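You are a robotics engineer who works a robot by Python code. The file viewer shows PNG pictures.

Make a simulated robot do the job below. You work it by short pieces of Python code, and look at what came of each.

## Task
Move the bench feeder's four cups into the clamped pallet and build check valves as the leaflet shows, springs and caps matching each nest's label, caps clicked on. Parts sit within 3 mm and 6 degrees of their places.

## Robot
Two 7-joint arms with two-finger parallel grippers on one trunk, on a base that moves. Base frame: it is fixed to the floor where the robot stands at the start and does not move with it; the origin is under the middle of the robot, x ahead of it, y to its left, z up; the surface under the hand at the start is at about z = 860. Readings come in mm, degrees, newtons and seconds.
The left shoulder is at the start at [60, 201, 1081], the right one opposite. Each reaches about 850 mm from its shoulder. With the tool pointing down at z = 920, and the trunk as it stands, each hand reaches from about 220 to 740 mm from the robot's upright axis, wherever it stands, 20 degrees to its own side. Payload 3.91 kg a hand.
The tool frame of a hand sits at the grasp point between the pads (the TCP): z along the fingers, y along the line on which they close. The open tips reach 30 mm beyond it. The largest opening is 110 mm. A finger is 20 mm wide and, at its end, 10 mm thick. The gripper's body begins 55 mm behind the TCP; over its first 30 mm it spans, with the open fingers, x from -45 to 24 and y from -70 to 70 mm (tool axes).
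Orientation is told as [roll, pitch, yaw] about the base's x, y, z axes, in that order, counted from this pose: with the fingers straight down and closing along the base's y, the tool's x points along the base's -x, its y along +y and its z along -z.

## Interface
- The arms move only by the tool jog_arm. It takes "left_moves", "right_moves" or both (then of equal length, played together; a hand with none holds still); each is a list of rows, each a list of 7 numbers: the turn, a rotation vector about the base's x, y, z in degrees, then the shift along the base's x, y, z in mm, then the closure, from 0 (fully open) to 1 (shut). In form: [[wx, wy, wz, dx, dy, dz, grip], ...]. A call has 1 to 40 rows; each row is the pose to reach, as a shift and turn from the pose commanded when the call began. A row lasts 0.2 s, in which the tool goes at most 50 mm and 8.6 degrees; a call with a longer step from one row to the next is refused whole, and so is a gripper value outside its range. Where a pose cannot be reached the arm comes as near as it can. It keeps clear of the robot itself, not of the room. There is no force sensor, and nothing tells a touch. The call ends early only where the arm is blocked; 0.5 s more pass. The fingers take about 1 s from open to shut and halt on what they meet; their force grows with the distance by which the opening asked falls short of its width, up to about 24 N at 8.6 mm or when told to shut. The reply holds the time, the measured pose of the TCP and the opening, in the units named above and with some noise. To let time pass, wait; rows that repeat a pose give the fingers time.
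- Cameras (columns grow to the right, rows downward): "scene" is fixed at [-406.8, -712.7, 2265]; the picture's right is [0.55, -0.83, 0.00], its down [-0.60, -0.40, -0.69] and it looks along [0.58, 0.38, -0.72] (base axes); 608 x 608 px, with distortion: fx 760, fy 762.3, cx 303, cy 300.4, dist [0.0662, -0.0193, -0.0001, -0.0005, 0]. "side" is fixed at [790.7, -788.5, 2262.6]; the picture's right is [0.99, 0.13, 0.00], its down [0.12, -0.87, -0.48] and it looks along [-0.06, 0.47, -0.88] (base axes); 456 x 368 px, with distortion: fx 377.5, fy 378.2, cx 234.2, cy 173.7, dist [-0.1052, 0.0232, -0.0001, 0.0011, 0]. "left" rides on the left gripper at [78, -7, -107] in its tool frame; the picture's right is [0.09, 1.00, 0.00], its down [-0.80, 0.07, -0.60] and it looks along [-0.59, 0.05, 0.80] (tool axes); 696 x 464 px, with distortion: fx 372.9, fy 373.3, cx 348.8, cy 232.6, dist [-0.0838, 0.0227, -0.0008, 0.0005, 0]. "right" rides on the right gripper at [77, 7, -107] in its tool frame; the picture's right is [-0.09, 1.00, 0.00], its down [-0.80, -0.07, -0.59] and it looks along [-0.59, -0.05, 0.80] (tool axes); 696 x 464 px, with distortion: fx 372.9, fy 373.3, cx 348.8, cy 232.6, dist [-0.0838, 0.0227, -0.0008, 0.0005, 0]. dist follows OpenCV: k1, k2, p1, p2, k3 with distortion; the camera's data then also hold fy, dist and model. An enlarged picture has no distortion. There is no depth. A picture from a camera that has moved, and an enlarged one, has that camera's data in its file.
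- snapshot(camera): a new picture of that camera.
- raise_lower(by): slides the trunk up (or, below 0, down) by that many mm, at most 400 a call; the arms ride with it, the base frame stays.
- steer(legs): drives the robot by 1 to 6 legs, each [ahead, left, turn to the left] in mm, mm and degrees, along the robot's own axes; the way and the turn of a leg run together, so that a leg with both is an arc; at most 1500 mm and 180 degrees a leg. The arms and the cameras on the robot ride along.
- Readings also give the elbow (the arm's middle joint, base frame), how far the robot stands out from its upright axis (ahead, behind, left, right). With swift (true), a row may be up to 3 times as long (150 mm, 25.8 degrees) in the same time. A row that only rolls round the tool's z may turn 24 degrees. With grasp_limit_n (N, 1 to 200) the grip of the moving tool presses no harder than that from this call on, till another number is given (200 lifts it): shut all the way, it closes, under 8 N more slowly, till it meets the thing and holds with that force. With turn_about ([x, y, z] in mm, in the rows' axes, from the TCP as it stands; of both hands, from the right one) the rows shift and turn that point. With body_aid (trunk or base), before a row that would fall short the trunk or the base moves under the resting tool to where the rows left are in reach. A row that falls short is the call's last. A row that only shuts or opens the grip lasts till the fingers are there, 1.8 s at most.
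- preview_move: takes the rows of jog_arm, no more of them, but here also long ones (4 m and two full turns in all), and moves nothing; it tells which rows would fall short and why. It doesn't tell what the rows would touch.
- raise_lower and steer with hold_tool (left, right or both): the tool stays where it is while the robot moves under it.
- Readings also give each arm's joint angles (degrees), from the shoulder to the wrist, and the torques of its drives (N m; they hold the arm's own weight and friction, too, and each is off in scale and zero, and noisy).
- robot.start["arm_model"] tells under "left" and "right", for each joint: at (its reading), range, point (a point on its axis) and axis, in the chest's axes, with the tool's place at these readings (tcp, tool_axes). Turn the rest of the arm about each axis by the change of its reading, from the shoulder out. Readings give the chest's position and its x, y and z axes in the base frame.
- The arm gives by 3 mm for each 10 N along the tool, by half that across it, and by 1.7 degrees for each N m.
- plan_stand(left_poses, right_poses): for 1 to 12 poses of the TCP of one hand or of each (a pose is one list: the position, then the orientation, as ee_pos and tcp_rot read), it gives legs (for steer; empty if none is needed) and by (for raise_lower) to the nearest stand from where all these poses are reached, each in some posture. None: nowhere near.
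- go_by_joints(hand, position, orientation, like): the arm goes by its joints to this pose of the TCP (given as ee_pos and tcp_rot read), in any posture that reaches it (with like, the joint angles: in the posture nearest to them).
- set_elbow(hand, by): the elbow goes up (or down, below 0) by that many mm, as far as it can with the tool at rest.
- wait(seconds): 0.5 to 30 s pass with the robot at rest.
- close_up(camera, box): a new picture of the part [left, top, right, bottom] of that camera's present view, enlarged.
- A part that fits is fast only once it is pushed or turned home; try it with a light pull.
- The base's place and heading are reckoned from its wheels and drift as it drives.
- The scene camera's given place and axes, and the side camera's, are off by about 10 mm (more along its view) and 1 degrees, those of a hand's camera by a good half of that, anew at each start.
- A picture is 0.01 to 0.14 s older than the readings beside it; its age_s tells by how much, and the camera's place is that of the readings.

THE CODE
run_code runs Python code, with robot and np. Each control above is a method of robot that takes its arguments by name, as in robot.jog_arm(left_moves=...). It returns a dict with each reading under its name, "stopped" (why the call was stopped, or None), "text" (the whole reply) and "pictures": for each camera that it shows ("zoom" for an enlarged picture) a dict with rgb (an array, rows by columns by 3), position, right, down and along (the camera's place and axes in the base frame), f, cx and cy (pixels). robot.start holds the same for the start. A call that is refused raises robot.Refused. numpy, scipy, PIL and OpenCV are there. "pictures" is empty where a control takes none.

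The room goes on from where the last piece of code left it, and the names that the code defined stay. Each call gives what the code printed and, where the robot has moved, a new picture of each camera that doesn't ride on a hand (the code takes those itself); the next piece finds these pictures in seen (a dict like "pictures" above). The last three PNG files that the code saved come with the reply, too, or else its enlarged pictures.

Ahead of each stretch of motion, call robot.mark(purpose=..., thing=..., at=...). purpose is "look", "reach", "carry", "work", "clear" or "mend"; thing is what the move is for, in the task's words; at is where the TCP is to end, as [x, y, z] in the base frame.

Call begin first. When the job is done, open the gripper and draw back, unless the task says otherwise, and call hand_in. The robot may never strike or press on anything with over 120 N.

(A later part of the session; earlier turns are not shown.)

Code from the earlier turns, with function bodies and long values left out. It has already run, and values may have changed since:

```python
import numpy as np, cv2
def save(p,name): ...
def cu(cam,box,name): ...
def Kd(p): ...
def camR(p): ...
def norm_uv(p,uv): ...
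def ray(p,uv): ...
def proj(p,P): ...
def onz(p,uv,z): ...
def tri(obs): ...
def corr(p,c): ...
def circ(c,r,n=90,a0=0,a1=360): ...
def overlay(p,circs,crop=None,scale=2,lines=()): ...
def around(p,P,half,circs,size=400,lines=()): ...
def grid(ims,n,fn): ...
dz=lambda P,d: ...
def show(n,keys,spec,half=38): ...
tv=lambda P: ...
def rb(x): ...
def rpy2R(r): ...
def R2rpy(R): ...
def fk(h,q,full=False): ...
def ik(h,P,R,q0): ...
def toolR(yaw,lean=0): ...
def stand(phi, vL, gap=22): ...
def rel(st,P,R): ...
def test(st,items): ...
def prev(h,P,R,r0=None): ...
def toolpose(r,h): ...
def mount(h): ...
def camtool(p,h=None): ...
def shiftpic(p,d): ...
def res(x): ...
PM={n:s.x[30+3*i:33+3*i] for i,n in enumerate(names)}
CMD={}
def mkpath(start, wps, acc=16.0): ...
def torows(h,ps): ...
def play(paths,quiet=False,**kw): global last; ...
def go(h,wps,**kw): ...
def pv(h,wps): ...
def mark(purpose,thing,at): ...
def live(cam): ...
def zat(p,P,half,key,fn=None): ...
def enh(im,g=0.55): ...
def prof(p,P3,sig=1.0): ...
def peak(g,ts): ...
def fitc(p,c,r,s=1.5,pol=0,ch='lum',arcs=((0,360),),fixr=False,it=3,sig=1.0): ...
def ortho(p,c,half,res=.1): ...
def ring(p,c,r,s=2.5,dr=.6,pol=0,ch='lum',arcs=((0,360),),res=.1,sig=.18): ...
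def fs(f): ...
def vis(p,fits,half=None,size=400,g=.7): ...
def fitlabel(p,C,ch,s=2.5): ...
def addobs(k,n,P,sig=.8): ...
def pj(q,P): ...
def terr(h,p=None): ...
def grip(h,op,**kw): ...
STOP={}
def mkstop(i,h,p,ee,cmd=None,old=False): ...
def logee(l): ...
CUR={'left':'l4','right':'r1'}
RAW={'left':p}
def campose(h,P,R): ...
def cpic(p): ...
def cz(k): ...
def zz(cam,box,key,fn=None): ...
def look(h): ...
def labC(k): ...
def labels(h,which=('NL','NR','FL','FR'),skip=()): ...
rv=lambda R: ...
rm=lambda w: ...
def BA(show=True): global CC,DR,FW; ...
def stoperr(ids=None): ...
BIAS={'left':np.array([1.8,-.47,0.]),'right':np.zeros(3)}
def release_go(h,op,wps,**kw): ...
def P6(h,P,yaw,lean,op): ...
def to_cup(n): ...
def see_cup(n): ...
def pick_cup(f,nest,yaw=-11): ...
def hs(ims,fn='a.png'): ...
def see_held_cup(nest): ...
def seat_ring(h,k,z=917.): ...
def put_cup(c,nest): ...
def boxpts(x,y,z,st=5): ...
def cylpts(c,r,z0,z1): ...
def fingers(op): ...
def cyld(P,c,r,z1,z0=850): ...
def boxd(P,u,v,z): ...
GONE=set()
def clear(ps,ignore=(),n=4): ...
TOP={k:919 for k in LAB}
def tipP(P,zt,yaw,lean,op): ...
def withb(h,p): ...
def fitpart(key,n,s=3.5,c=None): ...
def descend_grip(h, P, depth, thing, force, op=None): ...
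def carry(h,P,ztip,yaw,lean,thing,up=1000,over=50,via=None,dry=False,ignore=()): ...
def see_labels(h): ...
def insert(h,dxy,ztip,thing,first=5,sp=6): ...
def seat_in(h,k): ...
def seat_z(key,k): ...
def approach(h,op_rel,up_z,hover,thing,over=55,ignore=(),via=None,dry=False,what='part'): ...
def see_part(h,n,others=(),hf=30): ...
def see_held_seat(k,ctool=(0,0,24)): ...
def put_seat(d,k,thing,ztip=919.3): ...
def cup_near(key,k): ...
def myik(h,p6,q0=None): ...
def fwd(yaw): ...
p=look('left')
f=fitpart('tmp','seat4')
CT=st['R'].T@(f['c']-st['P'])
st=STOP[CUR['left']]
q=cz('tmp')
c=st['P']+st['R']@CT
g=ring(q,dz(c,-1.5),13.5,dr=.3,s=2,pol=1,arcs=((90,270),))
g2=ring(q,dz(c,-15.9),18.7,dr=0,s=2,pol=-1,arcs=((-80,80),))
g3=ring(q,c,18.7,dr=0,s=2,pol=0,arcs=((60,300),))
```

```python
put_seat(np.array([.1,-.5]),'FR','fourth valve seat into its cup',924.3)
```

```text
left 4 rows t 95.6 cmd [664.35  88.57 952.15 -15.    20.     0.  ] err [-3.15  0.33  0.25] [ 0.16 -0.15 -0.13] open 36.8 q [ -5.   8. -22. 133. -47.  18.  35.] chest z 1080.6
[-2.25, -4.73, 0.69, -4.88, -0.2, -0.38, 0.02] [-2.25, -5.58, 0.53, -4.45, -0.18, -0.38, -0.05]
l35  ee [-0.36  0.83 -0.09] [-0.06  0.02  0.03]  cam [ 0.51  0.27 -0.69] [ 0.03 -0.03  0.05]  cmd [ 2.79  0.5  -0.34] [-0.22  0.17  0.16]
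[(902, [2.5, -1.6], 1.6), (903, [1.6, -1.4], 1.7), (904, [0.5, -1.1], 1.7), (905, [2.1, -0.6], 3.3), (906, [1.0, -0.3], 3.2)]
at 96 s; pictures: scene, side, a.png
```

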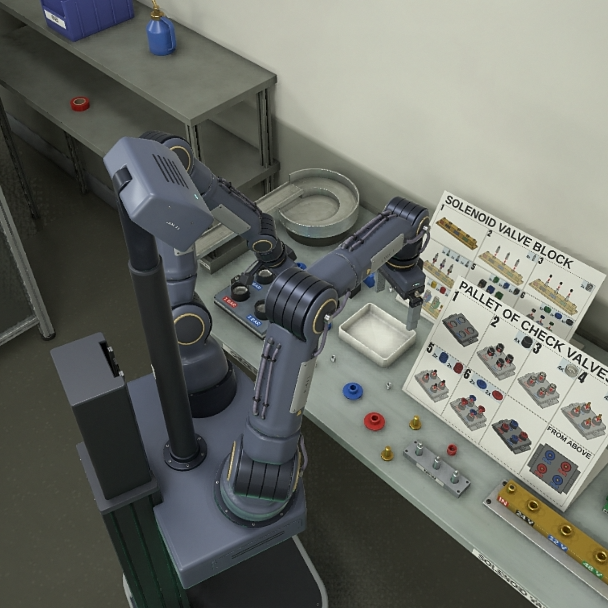

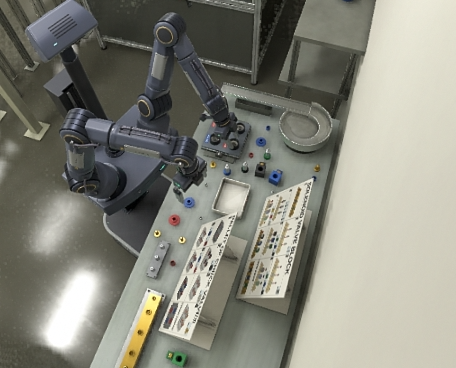

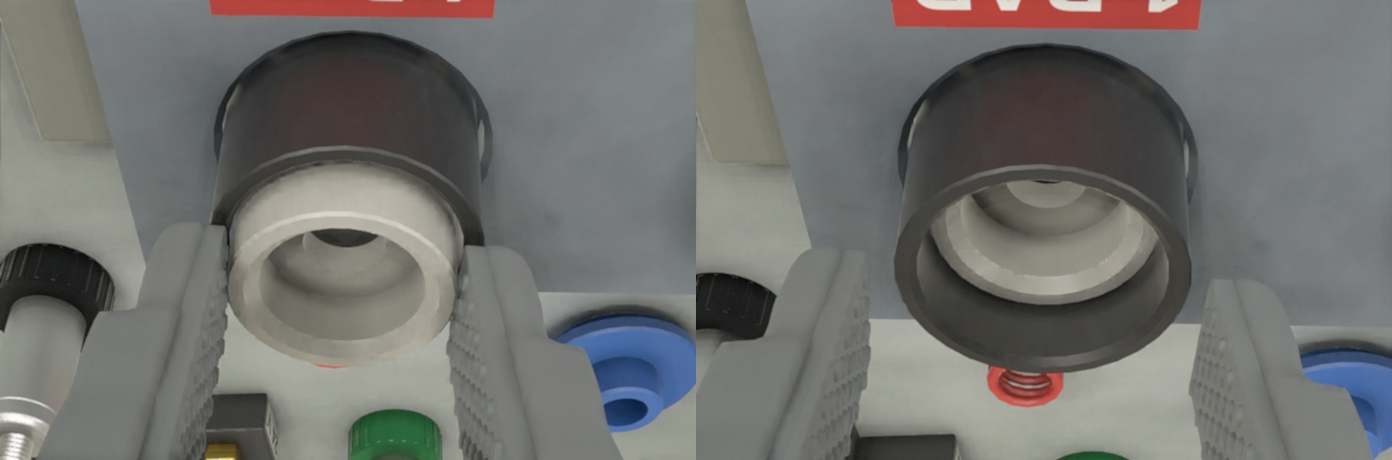

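```python
print(PM['popD'],PM['popA'])
hv=tipP(PM['popD']+3*fwd(22),908,22,20,30)
print(myik('left',hv,[8,72,-8,20,-12,70,7.]),myik('left',tipP(PM['popD']+3*fwd(22),884,22,20,30),[8,72,-8,20,-12,70,7.]),clear(tipP(PM['popD']+3*fwd(22),884,22,20,30),['popD']),myik('left',tipP(PM['popD']+3*fwd(22),975,22,20,30),[8,72,-8,20,-12,70,7.]))
ps=approach('left',None,1000,hv,'first poppet',dry=True,ignore=['cupFR'])
```

```text
[1035.97   39.64  890.87] [591.91  -2.2  890.55]
(array([ 11.,  69., -18.,  24., -15.,  66.,  37.]), np.float64(0.0)) (array([ 12.,  71., -18.,  25., -14.,  63.,  37.]), np.float64(0.0)) [('bowl', 6.6), ('bluesprB', 20.6), ('wall', 51.1), ('bcoil', 67.1)] (array([ 11.,  68., -16.,  15., -16.,  76.,  35.]), np.float64(0.0))
14 [('popD', 12.7), ('bowl', 14.1), ('bluesprB', 34.8), ('cupFL', 43.5)]
every row is in reach
at 96 s; pictures: scene, side
```

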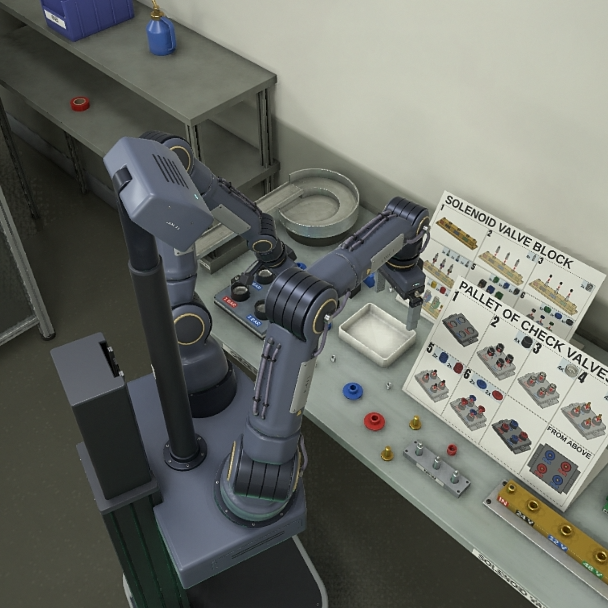

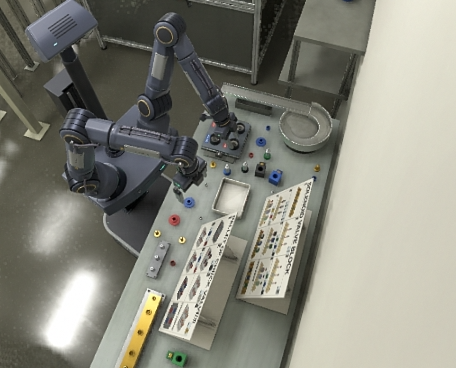

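```python
BIAS['left']=np.array([1.2,.6,.5])
approach('left',None,1003,hv,'first poppet',ignore=['cupFR'])
f=see_part('left','popD',['bluesprB'],hf=24)
key=CUR['left']+'_popD';q=cz(key)
for d in(-23,-24,-25,-26,-27):
    g=ring(q,dz(f['c'],d),13,dr=.6,s=2,pol=-1,ch='gold',arcs=((60,150),(210,300)));print(d,g['c']-f['c'],g['r'])
for d in(-27,-28,-29,-30):
    g=ring(q,dz(f['c'],d),13,dr=0,s=2,pol=1,arcs=((-60,60),));print(d,g['c']-f['c'],g['r'])
```

```text
14 [('popD', 13.5), ('bowl', 16.5), ('bluesprB', 35.2), ('cupFL', 43.9)]
left 14 rows t 99.7 cmd [1030.44   37.52  936.69   22.     20.     30.  ] err [-1.74 -0.42  0.61] [ 0.04 -0.09  0.1 ] open 30.9 q [ 11.  68. -18.  27. -15.  64.  37.] chest z 1081.0
popD c [1036.57   39.54  890.87] r 5.80 score 2.77 rel 4.24 [ 0.6 -0.1  0. ]
bluesprB c [1024.36  -12.52  876.29] r 9.40 score 2.79 rel 4.27 [ 0.6 -0.5  0. ]
chi2 274 dof 810 [0.66 0.16 0.42] [ 9.65 55.75 30.  ] [(2.9, 'l1_a', 'redsprA'), (2.3, 's_far', 'popD'), (2.2, 'r_pal', 'bluesprA'), (2.1, 'l_pal', 'popA')]
left [ 0.43 -0.05 -0.06  2.81  2.85 -5.3 ] [0.05 0.05 0.04 0.18 0.28 0.48]
right [-0.59 -0.63 -0.16 -5.9  -4.79  2.52] [0.11 0.09 0.07 0.3  0.4  0.56]
l37  ee [ 0.68 -0.54  0.54] [ 0.   -0.02 -0.04]  cam [-0.8   0.55 -0.33] [-0.04  0.02  0.11]  cmd [ 2.42 -0.12 -0.07] [-0.03  0.07 -0.14]
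-> c [1036.1    39.61  890.91] r 5.80 score 2.78 rel 4.36 [1036.1    39.61  890.91]
-23 [ -2.  -1. -23.] 12.5
-24 [ -2.   -0.9 -24. ] 12.8
-25 [ -1.1  -0.5 -25. ] 12.8
-26 [ -0.4  -0.2 -26. ] 12.9
-27 [  0.3   0.1 -27. ] 13.0
-27 [  1.3   0.4 -27. ] 13.0
-28 [  1.9   0.8 -28. ] 13.0
-29 [ -1.3  -0.6 -29. ] 13.0
-30 [ -0.7  -0.4 -30. ] 13.0
at 100 s; pictures: scene, side, a.png
```

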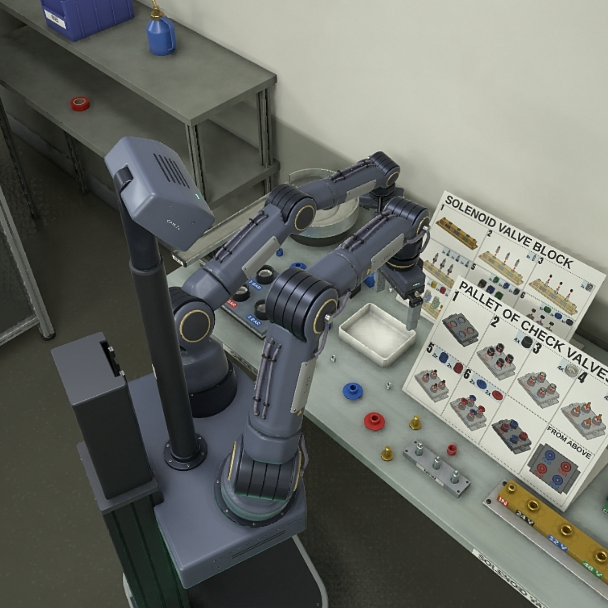

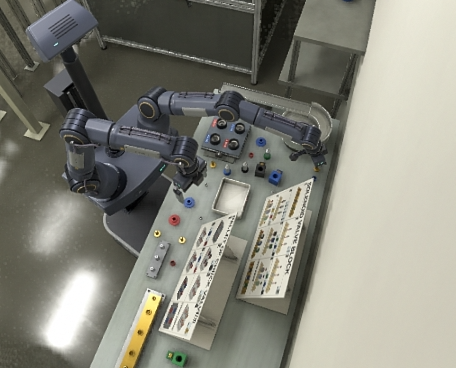

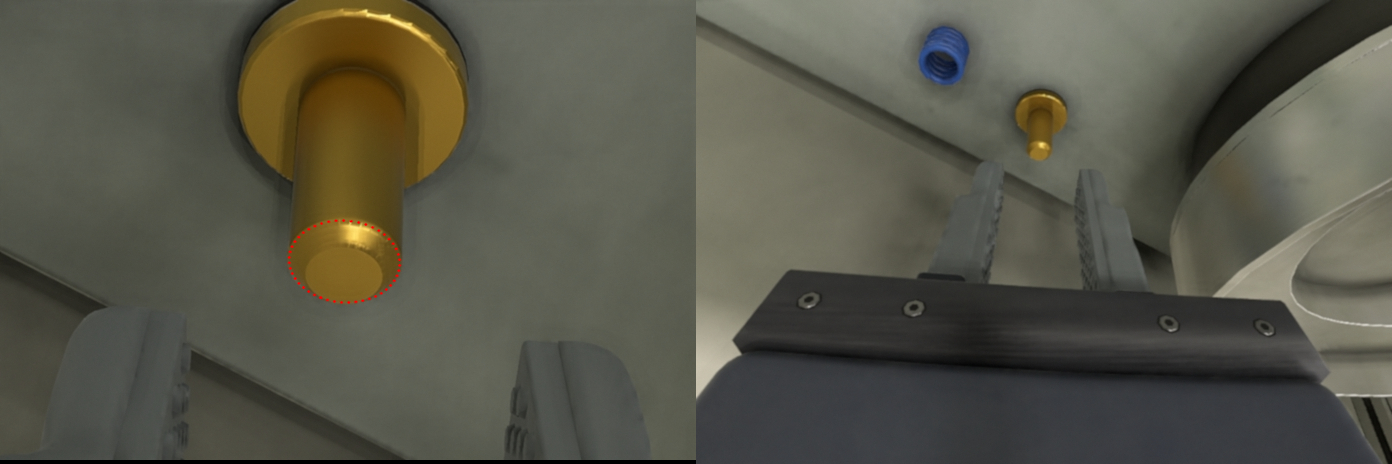

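```python
descend_grip('left',np.array([1035.7,39.45,890.4])+3*fwd(22),6.9,'first poppet',14);GONE.add('popD')
p=look('left');key=CUR['left']+'_bluesprB';zat(p,dz(PM['bluesprB'],-6),24,key);g=fitpart(key,'bluesprB');print(fs(g),g['c']-PM['bluesprB']);addobs(key,'bluesprB',g['c'],3)
BA(False);stoperr([CUR['left']]);st=STOP[CUR['left']]
def fitpop(q,c,s=2.5):
    # flat top (r 4.1) and the disc's near lower edge
    t=ring(q,c,4.1,dr=.2,s=s,pol=0)
    d=ring(q,dz(c,-25.5),12.9,dr=0,s=s,pol=-1,ch='gold',arcs=((70,125),(235,290)))
    b=ring(q,dz(c,-29.0),12.9,dr=0,s=s,pol=-1,ch='gold',arcs=((-65,65),))
    return t,d,b
q=zat(p,np.array([1035.7,39.45,877]),22,'tmp');t,d,b=fitpop(q,np.array([1035.7,39.45,890.4]))
for g in(t,d,b): print(fs(g),st['R'].T@(g['c']-st['P']))
CT=st['R'].T@(t['c']-st['P'])
hs([overlay(q,[(g['c'],g['r']) for g in(t,d,b)],scale=1),p['rgb']])
```

```text
left 1 rows t 103.1 cmd [1031.36   36.57  911.61   22.     20.      0.  ] err [-1.46 -0.97  0.49] [ 0.09  0.04 -0.07] open 11.0 q [ 11.  70. -18.  27. -15.  62.  38.] chest z 1081.0
c [1023.97  -12.42  876.31] r 9.40 score 2.62 rel 4.06 [ 0.1 -0.3  0. ]
l38  ee [ 0.08 -0.6   0.5 ] [-0.01 -0.01 -0.07]  cam [ 0.03  0.81 -1.17] [0.01 0.01 0.17]  cmd [1.54 0.37 0.01] [-0.1  -0.04 -0.01]
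c [1037.1    39.25  890.4 ] r 4.00 score 3.26 rel 2.31 [-0.17  0.06 22.62]
c [1035.9    38.85  864.9 ] r 12.90 score 3.14 rel 6.20 [ 9.74  0.09 46.15]
c [1036.2    38.95  861.4 ] r 12.90 score 2.83 rel 3.30 [10.64  0.07 49.55]
at 103 s; pictures: scene, side, a.png
```

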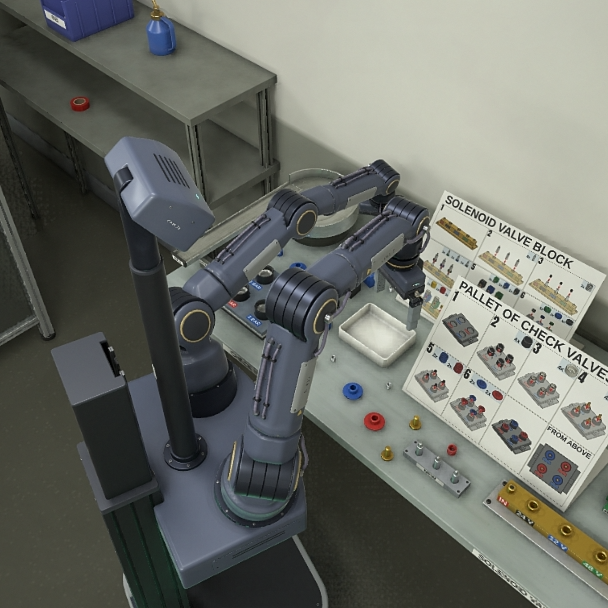

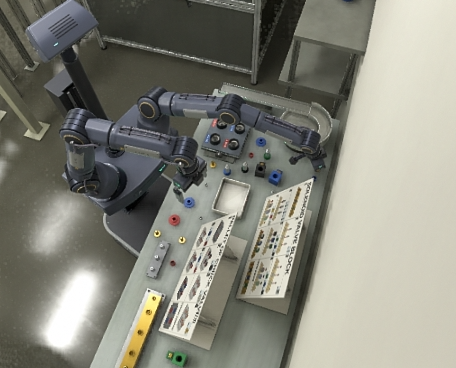

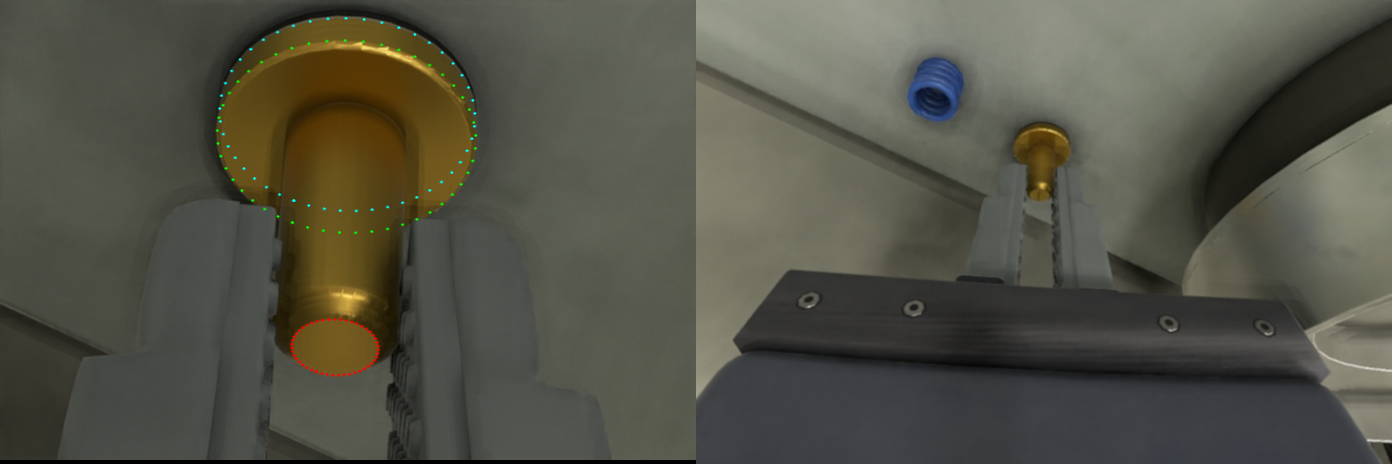

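```python
CB=st['R'].T@(b['c']-st['P']);CD=st['R'].T@(d['c']-st['P']);CT=st['R'].T@(dz(b['c'],29.7)-st['P'])
BIAS['left']=np.array([2.,.1,-.2])
carry('left',PM['nFL']+2.5*fwd(-11),948,-11,20,'first poppet to the far-left seat',up=1003)
def fitpop(q,top,bot,s=2.5):
    t=ring(q,top,4.05,dr=.1,s=s,pol=0)
    d=ring(q,bot+(top-bot)*3.5/29.7,12.9,dr=0,s=s,pol=-1,ch='gold',arcs=((70,125),(235,290)))
    b=ring(q,bot,12.9,dr=0,s=s,pol=-1,ch='gold',arcs=((-65,65),))
    return t,d,b
def see_held_pop(h,k,CT,CB):
    p,st=see_labels(h);top=st['P']+st['R']@CT;bot=st['P']+st['R']@CB
    q=zat(p,dz(bot,-4),40,'tmp');t,d,b=fitpop(q,top,bot)
    for g in(t,d,b): print(fs(g),st['R'].T@(g['c']-st['P']))
    g=ring(q,np.r_[PM['n'+k][:2],PM['nNL'][2]+25.2],20.5,dr=0,s=2,pol=1,arcs=((-80,80),));print('cup',fs(g),g['c']-PM['n'+k]);print('tips',st['P']+30*st['R'][:,2])
    q['rgb']=enh(q['rgb'],.75);hs([overlay(q,[(x['c'],x['r']) for x in(t,d,b,g)],scale=1),p['rgb']]);return t,d,b,g
t,d,b,g=see_held_pop('left','FL',CT,CB)
```

```text
15 [('bowl', 17.9), ('cupFL', 25.4), ('bluesprB', 43.5), ('wall', 49.0)]
left 15 rows t 106.6 cmd [678.28 175.48 975.99 -11.    20.     0.  ] err [-2.08  0.92  0.91] [ 0.37 -0.07  0.04] open 10.9 q [ 10.   0. -24. 128. -26.  23.   2.] chest z 1081.6
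[('FL', array([1.01, 0.61])), ('FR', array([0.83, 0.15]))]
chi2 287 dof 840 [0.66 0.22 0.42] [ 9.66 55.79 29.98] [(2.9, 'l1_a', 'redsprA'), (2.3, 's_far', 'popD'), (2.2, 'r_pal', 'bluesprA'), (2.1, 'l_pal', 'popA')]
left [ 0.42 -0.04 -0.05  2.8   2.86 -5.42] [0.05 0.05 0.04 0.18 0.28 0.45]
right [-0.59 -0.63 -0.16 -5.9  -4.77  2.4 ] [0.11 0.09 0.07 0.3  0.39 0.54]
l39  ee [0.01 0.42 1.08] [ 0.02 -0.01 -0.05]  cam [1.41 0.97 0.14] [-0.01  0.01 -0.03]  cmd [ 2.09 -0.5   0.17] [-0.34  0.06 -0.08]
c [683.26 174.71 955.32] r 4.05 score 3.83 rel 2.37 [ 0.26 -0.04 21.72]
c [682.58 175.02 929.12] r 12.90 score 2.92 rel 4.32 [ 9.9  -0.02 46.09]
c [682.98 174.93 925.62] r 12.90 score 2.25 rel 2.38 [10.71 -0.05 49.52]
cup c [682.74 174.34 918.71] r 20.50 score 1.48 rel 2.29 [-1.1   0.4  25.21]
tips [686.29 174.21 947.63]
at 107 s; pictures: scene, side, a.png
```

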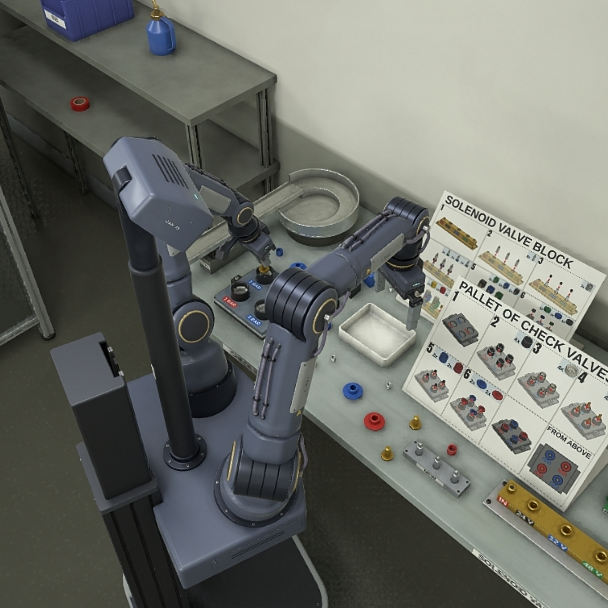

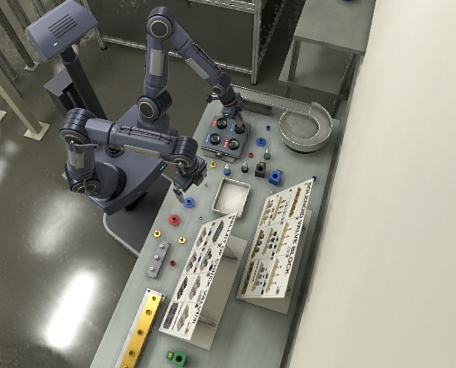

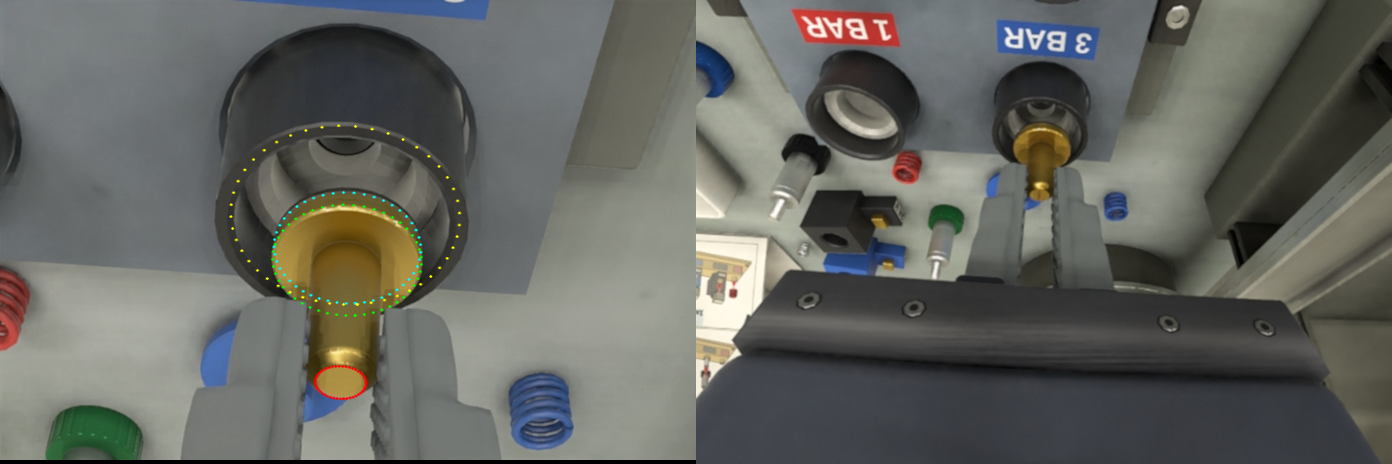

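```python
def seatpos(key,k,c0=None,s=2):
    q=cz(key);z=PM['nNL'][2]+12.8;c=np.r_[(PM['n'+k] if c0 is None else c0)[:2],z]
    a=ring(q,c,18.7,dr=0,s=s,pol=-1,arcs=((90,270),));return a
for key,k in(('l22_cupNL','NL'),('l27_cupNR','NR'),('l31_cupFL','FL'),('l36_cupFR','FR')):
    a=seatpos(key,k);cu_=ring(cz(key),np.r_[a['c'][:2],PM['nNL'][2]+25.2],20.55,dr=0,s=1.2,pol=1,arcs=((-80,80),));cf=ring(cz(key),np.r_[a['c'][:2],PM['nNL'][2]+25.2],22.8,dr=0,s=1.2,pol=0,arcs=((100,260),))
    print(k,'seat',a['c'],'cup near',cu_['c'],'cup far',cf['c'],'nest',PM['n'+k])
q=cz('tmp');a=seatpos('l31_cupFL','FL')
a2=ring(q,a['c'],18.7,dr=0,s=1.5,pol=-1,arcs=((80,130),(230,280)));print(fs(a2))
hs([overlay(dict(q,rgb=enh(q['rgb'],.6)),[(a['c'],18.7),(dz(a['c'],-1.5),13.5),(dz(a['c'],12.4),20.55)],scale=1.5)])
```

```text
NL seat [601.35 189.09 906.31] cup near [601.15 188.99 918.71] cup far [601.15 188.99 918.71] nest [600.95 188.89 893.51]
NR seat [585.32 103.53 906.31] cup near [585.52 103.13 918.71] cup far [585.52 103.13 918.71] nest [585.32 102.13 893.51]
FL seat [684.04 173.34 906.31] cup near [684.44 173.44 918.71] cup far [684.44 173.44 918.71] nest [683.84 173.94 893.51]
FR seat [668.97  86.89 906.31] cup near [670.07  87.99 918.71] cup far [668.67  87.09 918.71] nest [668.17  87.19 893.51]
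c [683.64 173.34 906.31] r 18.70 score 1.56 rel 2.31
at 107 s; pictures: a.png
```

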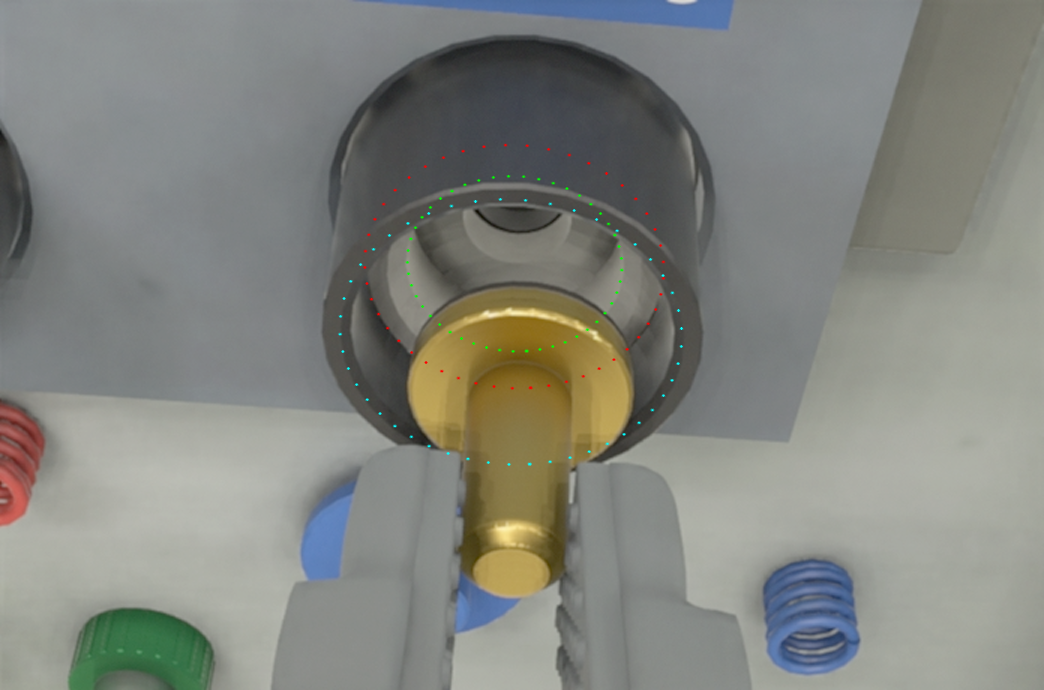

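```python
SEAT={'NL':np.array([601.3,189.05]),'NR':np.array([585.4,103.45]),'FL':np.array([684.05,173.35]),'FR':np.array([668.6,87.0])}
def put_part(h,d,k,thing,ztip,op,first=6,hf=36,zc=912):
    insert(h,d,ztip,thing,first=first)
    p=look(h);labels(h);BA(False);stoperr([CUR[h]]);st=STOP[CUR[h]]
    q0=zat(p,np.r_[PM['n'+k][:2],zc+5],hf,CUR[h]+'_held');hs([enh(q0['rgb'],.7)])
    assert st['P'][2]-CMD[h][2]+BIAS[h][2]<1.8
    mark('clear',thing,CMD[h]);grip(h,op,quiet=True)
    p=look(h);labels(h);BA(False)
    key=CUR[h]+'_cup'+k;q=zat(p,np.r_[PM['n'+k][:2],zc],hf,key)
    hs([enh(q0['rgb'],.7),enh(q['rgb'],.7)]);return key
key=put_part('left',SEAT['FL']-[682.85,174.95],'FL','first poppet into its seat',923.2,19)
for z in(922,923,924,925,926):
    t=ring(cz(key),np.r_[SEAT['FL'],z],4.05,dr=0,s=3,pol=0);print(z,t['c'][:2]-SEAT['FL'],round(t['score'],2))
```

```text
left 5 rows t 107.8 cmd [679.48 173.88 951.56 -11.    20.     0.  ] err [-1.98  0.82 -0.16] [0.3  0.04 0.  ] open 10.9 q [ 11.   5. -24. 129. -26.  17.   1.] chest z 1081.6
[-1.56, -5.25, 0.56, -5.22, -0.15, -0.52, 0.02] [-1.68, -6.16, 0.28, -4.46, -0.03, -0.54, -0.03]
l40  ee [ 0.23  0.51 -0.53] [-0.03  0.02 -0.08]  cam [0.46 0.26 0.12] [ 0.09 -0.08  0.14]  cmd [ 2.21 -0.3  -0.36] [-0.32 -0.02 -0.08]
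922 [3.  1.5] 2.06
923 [2.4 1.6] 2.16
924 [1.3 1.7] 2.17
925 [ 2.8 -0.8] 4.26
926 [ 1.7 -0.7] 4.36
at 109 s; pictures: scene, side, a.png
```

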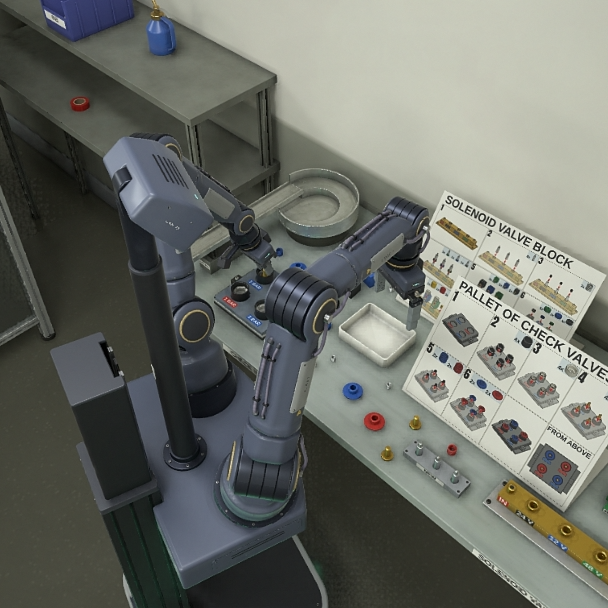

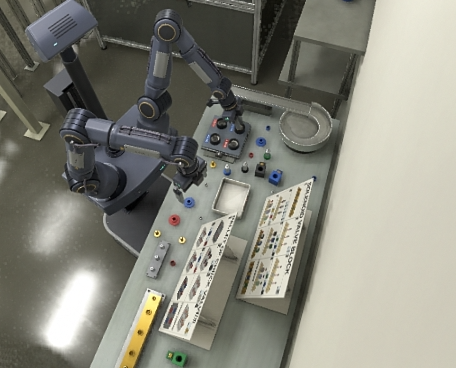

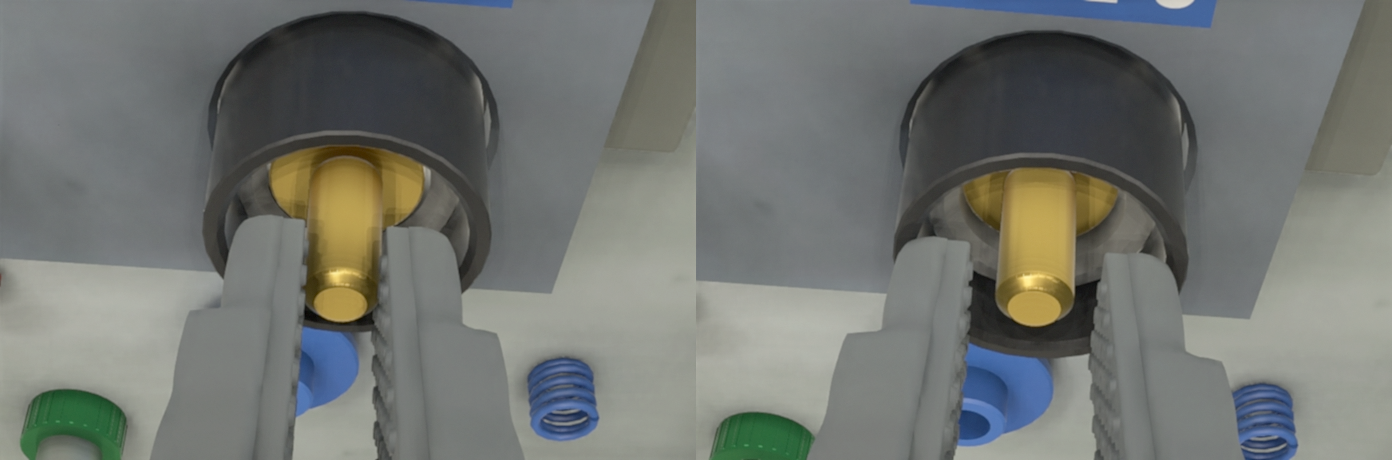

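```python
TOP['FL']=928
hv=tipP(PM['popA'],908,-11,0,25)
approach('left',None,995,hv,'second poppet',ignore=['cupFL'])
p=look('left');print(labels('left'));BA();stoperr([CUR['left']])
def see_pop(h,n):
    p=RAW[h];key=CUR[h]+'_'+n;q=zat(p,dz(PM[n],-14),24,key);c=np.r_[PM[n][:2],ZT+30.3];t,d,b=fitpop(q,c,dz(c,-29.7),3.5)
    for g in(t,d,b): print(fs(g))
    hs([overlay(q,[(g['c'],g['r']) for g in(t,d,b)],scale=1),p['rgb']]);return t,d,b
ZT=860.6
t,d,b=see_pop('left','popA')
```

```text
10 [('clampR', 16.2), ('popA', 16.2), ('pallet', 31.9), ('bpin', 41.7)]
left 10 rows t 111.3 cmd [593.89  -2.04 937.8  -11.     0.    25.  ] err [-1.99 -0.76  0.1 ] [ 0.29 -0.06 -0.1 ] open 24.9 q [ -9.  19.  -6. 128. -30.  39.  46.] chest z 1081.6
[('NR', array([-0.03, -0.18])), ('FR', array([-0.23, -0.3 ]))]
chi2 298 dof 906 [0.59 0.2  0.42] [ 9.66 55.79 29.99] [(2.9, 'l1_a', 'redsprA'), (2.3, 's_far', 'popD'), (2.2, 'r_pal', 'bluesprA'), (2.2, 'l_pal', 'popA')]
left [ 0.4  -0.03 -0.05  2.76  2.8  -5.41] [0.05 0.04 0.04 0.17 0.27 0.42]
right [-0.59 -0.64 -0.16 -5.89 -4.79  2.42] [0.11 0.09 0.07 0.3  0.39 0.52]
l42  ee [ 0.23 -0.43 -0.18] [-0.03  0.04 -0.07]  cam [-0.63  0.72 -0.32] [ 0.01  0.02 -0.02]  cmd [ 2.22  0.33 -0.28] [-0.32  0.1   0.03]
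c [592.6   -2.15 890.9 ] r 3.95 score 2.53 rel 1.96
c [591.9   -2.25 864.7 ] r 12.90 score 3.49 rel 8.96
c [593.    -2.45 861.2 ] r 12.90 score 2.60 rel 3.40
at 111 s; pictures: scene, side, a.png
```

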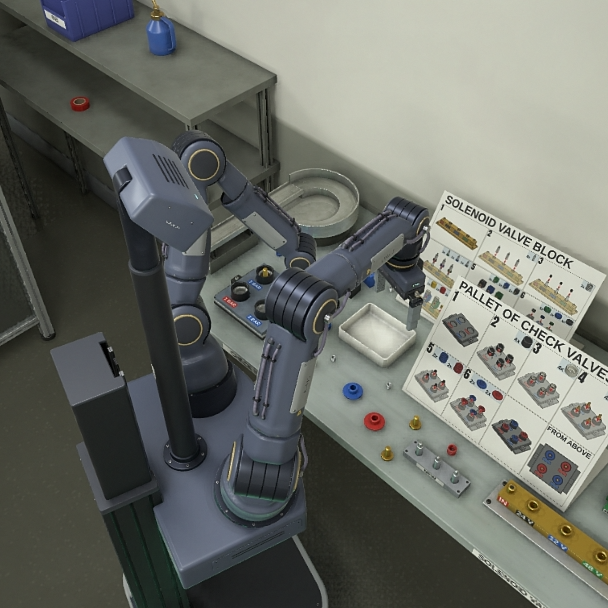

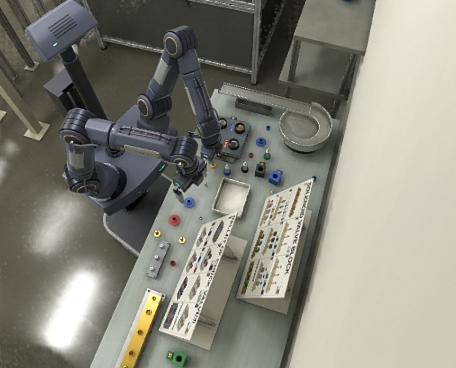

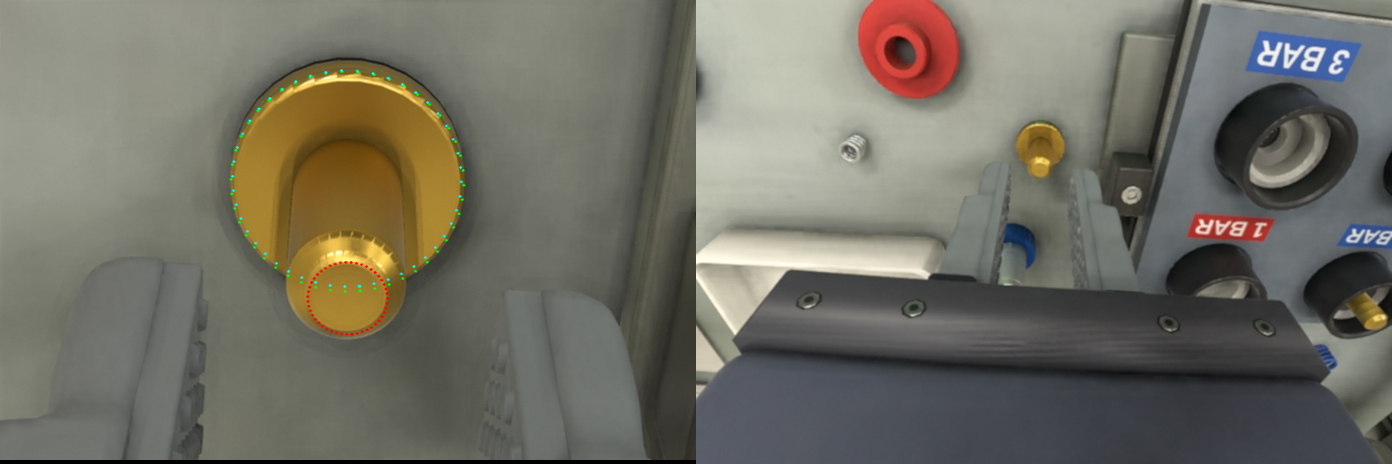

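```python
zat(p,dz(PM['redcapA'],-8),34,'l42_redcapA');g=fitpart('l42_redcapA','redcapA');print(fs(g));addobs('l42_redcapA','redcapA',g['c'],2)
zat(p,np.r_[PM['nNR'][:2],910],34,'l42_cupNR');print(seatpos('l42_cupNR','NR')['c'])
descend_grip('left',np.array([592.2,-2.2,890.9]),8,'second poppet',14);GONE.add('popA')
carry('left',PM['nNL'],948,-11,0,'second poppet to the near-left seat',up=990)
def fitpop(q,top,bot,s=2.5):
    t=ring(q,top,4.0,dr=.05,s=s,pol=0)
    d=ring(q,bot+(top-bot)*3.5/29.7,12.9,dr=0,s=s,pol=-1,ch='gold',arcs=((70,140),(220,290)))
    b=ring(q,d['c']+(bot-top)*3.5/29.7,12.9,dr=0,s=.8,pol=-1,ch='gold',arcs=((-65,65),))
    return t,d,b
def see_held_pop(h,k,CT,CB):
    p,st=see_labels(h);top=st['P']+st['R']@np.array(CT);bot=st['P']+st['R']@np.array(CB)
    q=zat(p,dz(bot,-2),36,'tmp');t,d,b=fitpop(q,top,bot)
    for g in(t,d,b): print(fs(g),st['R'].T@(g['c']-st['P']))
    g=ring(q,np.r_[SEAT[k],PM['nNL'][2]+25.2],20.55,dr=0,s=1.2,pol=1,arcs=((-80,80),));print('cup',fs(g),'seat',SEAT[k]);print('tips',st['P']+30*st['R'][:,2])
    S=np.r_[SEAT[k],PM['nNL'][2]+11.3]
    q['rgb']=enh(q['rgb'],.75);hs([overlay(q,[(x['c'],x['r']) for x in(t,d,b,g)]+[(S,13.5)],scale=1),p['rgb']])
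    dd=SEAT[k]-(d['c'][:2]+b['c'][:2])/2;print('correction',dd);return dd
dd=see_held_pop('left','NL',[0,0,22],[0,0,51.7])
```

```text
c [535.66 -56.11 880.33] r 6.70 score 2.24 rel 3.42
[585.55 103.95 906.23]
left 1 rows t 114.5 cmd [594.37  -2.04 912.62 -11.     0.     0.  ] err [-1.67 -0.66  1.38] [-0.16 -0.28 -0.  ] open 11.2 q [ -9.  23.  -7. 128. -33.  33.  47.] chest z 1081.1
11 [('clampR', 21.4), ('cupNL', 28.8), ('pallet', 38.9), ('bpin', 41.5)]
left 11 rows t 117.3 cmd [602.98 189.02 977.8  -11.     0.     0.  ] err [-2.28  1.08  0.8 ] [-0.1   0.02 -0.1 ] open 11.1 q [  9.  -3. -23. 128. -25.  46.   0.] chest z 1080.9
[('NL', array([-0.2 , -0.38])), ('NR', array([-0.25, -0.7 ])), ('FR', array([ 0.02, -0.75]))]
chi2 307 dof 938 [0.58 0.13 0.42] [ 9.66 55.78 29.98] [(2.9, 'l1_a', 'redsprA'), (2.3, 's_far', 'popD'), (2.2, 'r_pal', 'bluesprA'), (2.2, 'l_pal', 'popA')]
left [ 0.41 -0.02 -0.05  2.73  2.82 -5.4 ] [0.05 0.04 0.04 0.17 0.26 0.42]
right [-0.59 -0.63 -0.16 -5.9  -4.79  2.43] [0.11 0.09 0.07 0.3  0.39 0.52]
l43  ee [-0.53 -0.88  1.24] [-0.03  0.   -0.04]  cam [ 0.18  0.83 -0.81] [-0.02  0.04  0.05]  cmd [ 1.75 -1.96  0.44] [ 0.06 -0.02  0.06]
c [600.72 191.06 955.36] r 4.00 score 3.05 rel 1.87 [ 0.51  0.   22.  ]
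c [599.41 191.13 929.16] r 12.90 score 1.07 rel 3.06 [ 1.8  -0.15 48.2 ]
c [600.21 190.93 925.66] r 12.90 score 2.31 rel 2.74 [ 0.98 -0.19 51.7 ]
cup c [601.2  188.95 918.65] r 20.55 score 1.22 rel 2.36 seat [601.3  189.05]
tips [601.22 190.95 947.36]
correction [ 1.49 -1.98]
at 117 s; pictures: scene, side, a.png
```

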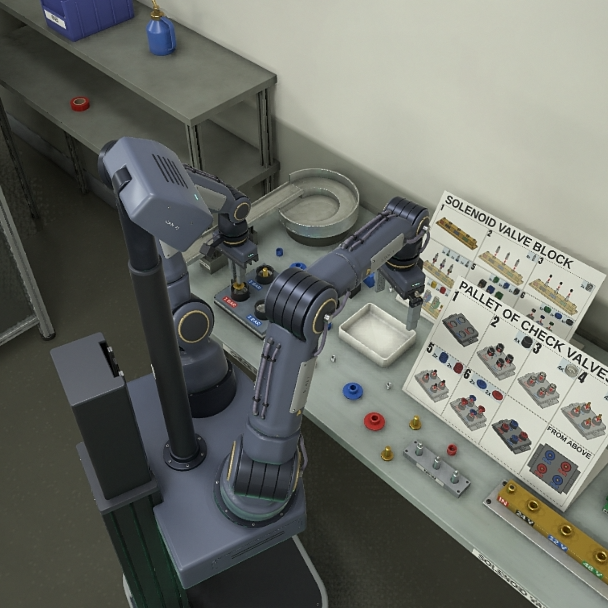

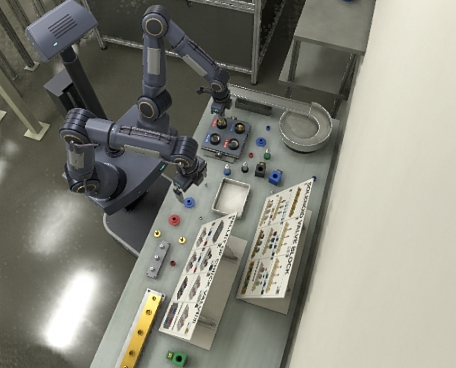

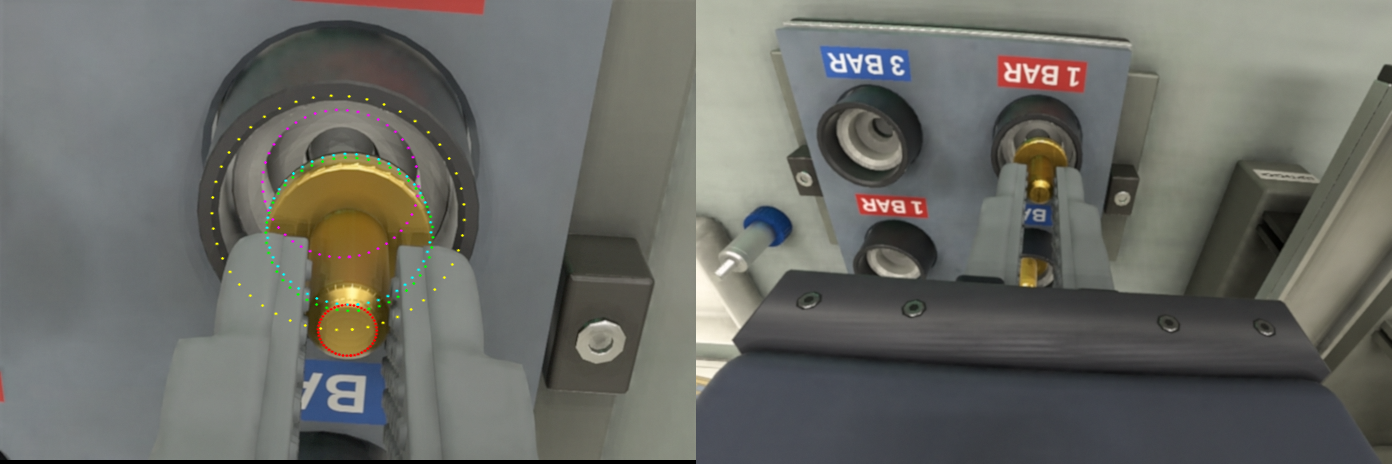

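```python
st=STOP[CUR['left']];q=cz('tmp');b=ring(q,st['P']+st['R']@[.5,0,51.7],12.9,dr=0,s=2,pol=-1,ch='gold',arcs=((-80,80),));CB=st['R'].T@(b['c']-st['P']);print(fs(b),CB)
insert('left',SEAT['NL']-b['c'][:2],931,'second poppet into its seat')
def tool_at(h,C):
    p=look(h);labels(h);BA(False);stoperr([CUR[h]]);st=STOP[CUR[h]];return st['P']+st['R']@np.array(C)
c=tool_at('left',CB);print(c,SEAT['NL']-c[:2])
q=zat(RAW['left'],c,32,'tmp');hs([enh(q['rgb'],.7)])
```

```text
c [600.32 191.02 925.66] r 12.90 score 2.41 rel 2.34 [ 0.89 -0.08 51.7 ]
left 3 rows t 118.2 cmd [603.96 187.05 961.44 -11.     0.     0.  ] err [-2.46  0.95 -0.84] [-0.18  0.14 -0.1 ] open 11.1 q [ 10.   0. -24. 129. -25.  42.   1.] chest z 1080.9
[-1.9, -4.54, 0.81, -5.46, -0.09, 0.07, 0.07] [-1.76, -4.82, 0.67, -5.14, -0.06, -0.04, 0.03]
l44  ee [-0.37  0.37 -0.29] [-0.04  0.03 -0.01]  cam [ 1.59 -0.51  0.54] [0.06 0.02 0.13]  cmd [ 2.09 -0.58  0.56] [ 0.13 -0.11  0.09]
[600.88 187.61 909.19] [0.42 1.44]
at 118 s; pictures: scene, side, a.png
```

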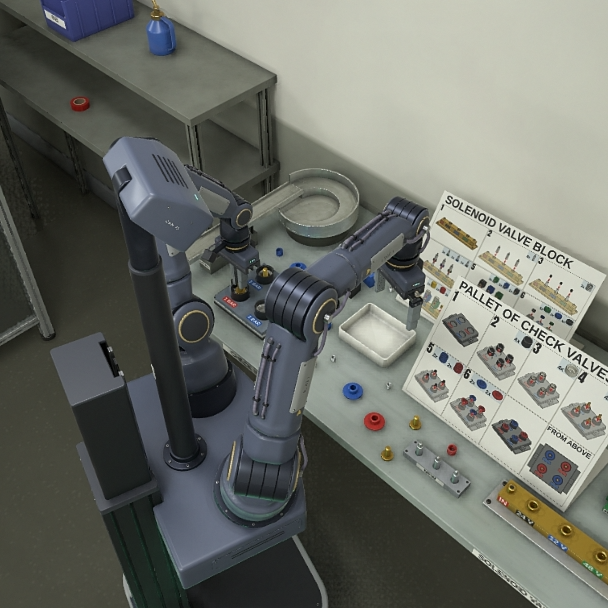

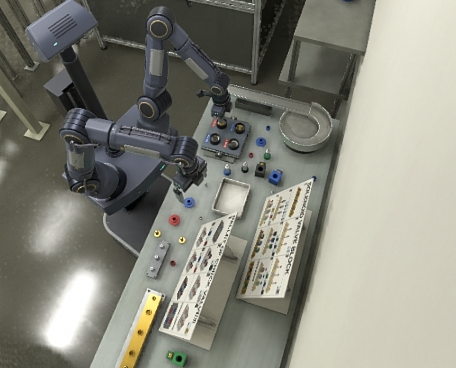

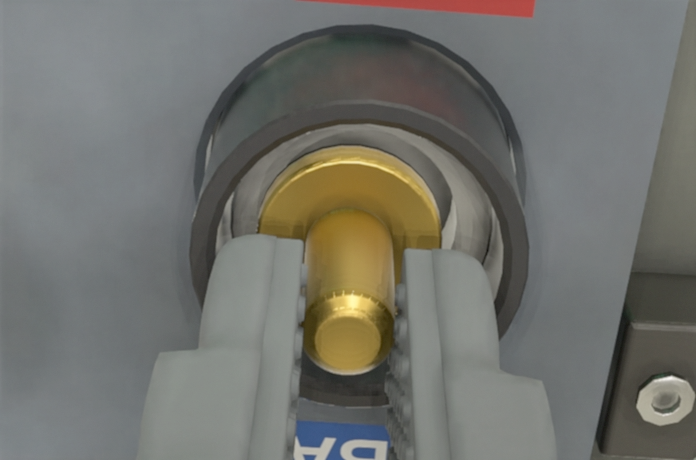

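```python
key=put_part('left',np.array([.4,1.1]),'NL','second poppet into its seat',920.8,18,first=1.5)
def stem(key,k,zs=(925,926,927,928)):
    for z in zs:
        t=ring(cz(key),np.r_[SEAT[k],z],4.0,dr=0,s=2.5,pol=0);print(z,t['c'][:2]-SEAT[k],round(t['score'],2))
stem(key,'NL')
```

```text
left 3 rows t 119.3 cmd [604.36 188.15 951.36 -11.     0.     0.  ] err [-1.56  0.05  1.54] [-0.1   0.02 -0.1 ] open 11.1 q [ 10.   2. -24. 130. -25.  40.   0.] chest z 1080.9
[-1.76, -4.82, 0.67, -5.14, -0.06, -0.04, 0.03] [-1.18, -5.4, 0.06, -4.6, -0.04, -0.06, -0.03]
l45  ee [ 0.21 -0.07  1.55] [-0.04 -0.01 -0.04]  cam [-0.1  1.   0.4] [0.04 0.08 0.01]  cmd [ 1.77 -0.12  0.01] [ 0.06 -0.03  0.06]
925 [ 2.2 -0.7] 3.07
926 [ 1.5 -0.6] 3.07
927 [ 0.9 -0.5] 3.11
928 [ 0.3 -0.5] 3.15
at 120 s; pictures: scene, side, a.png
```

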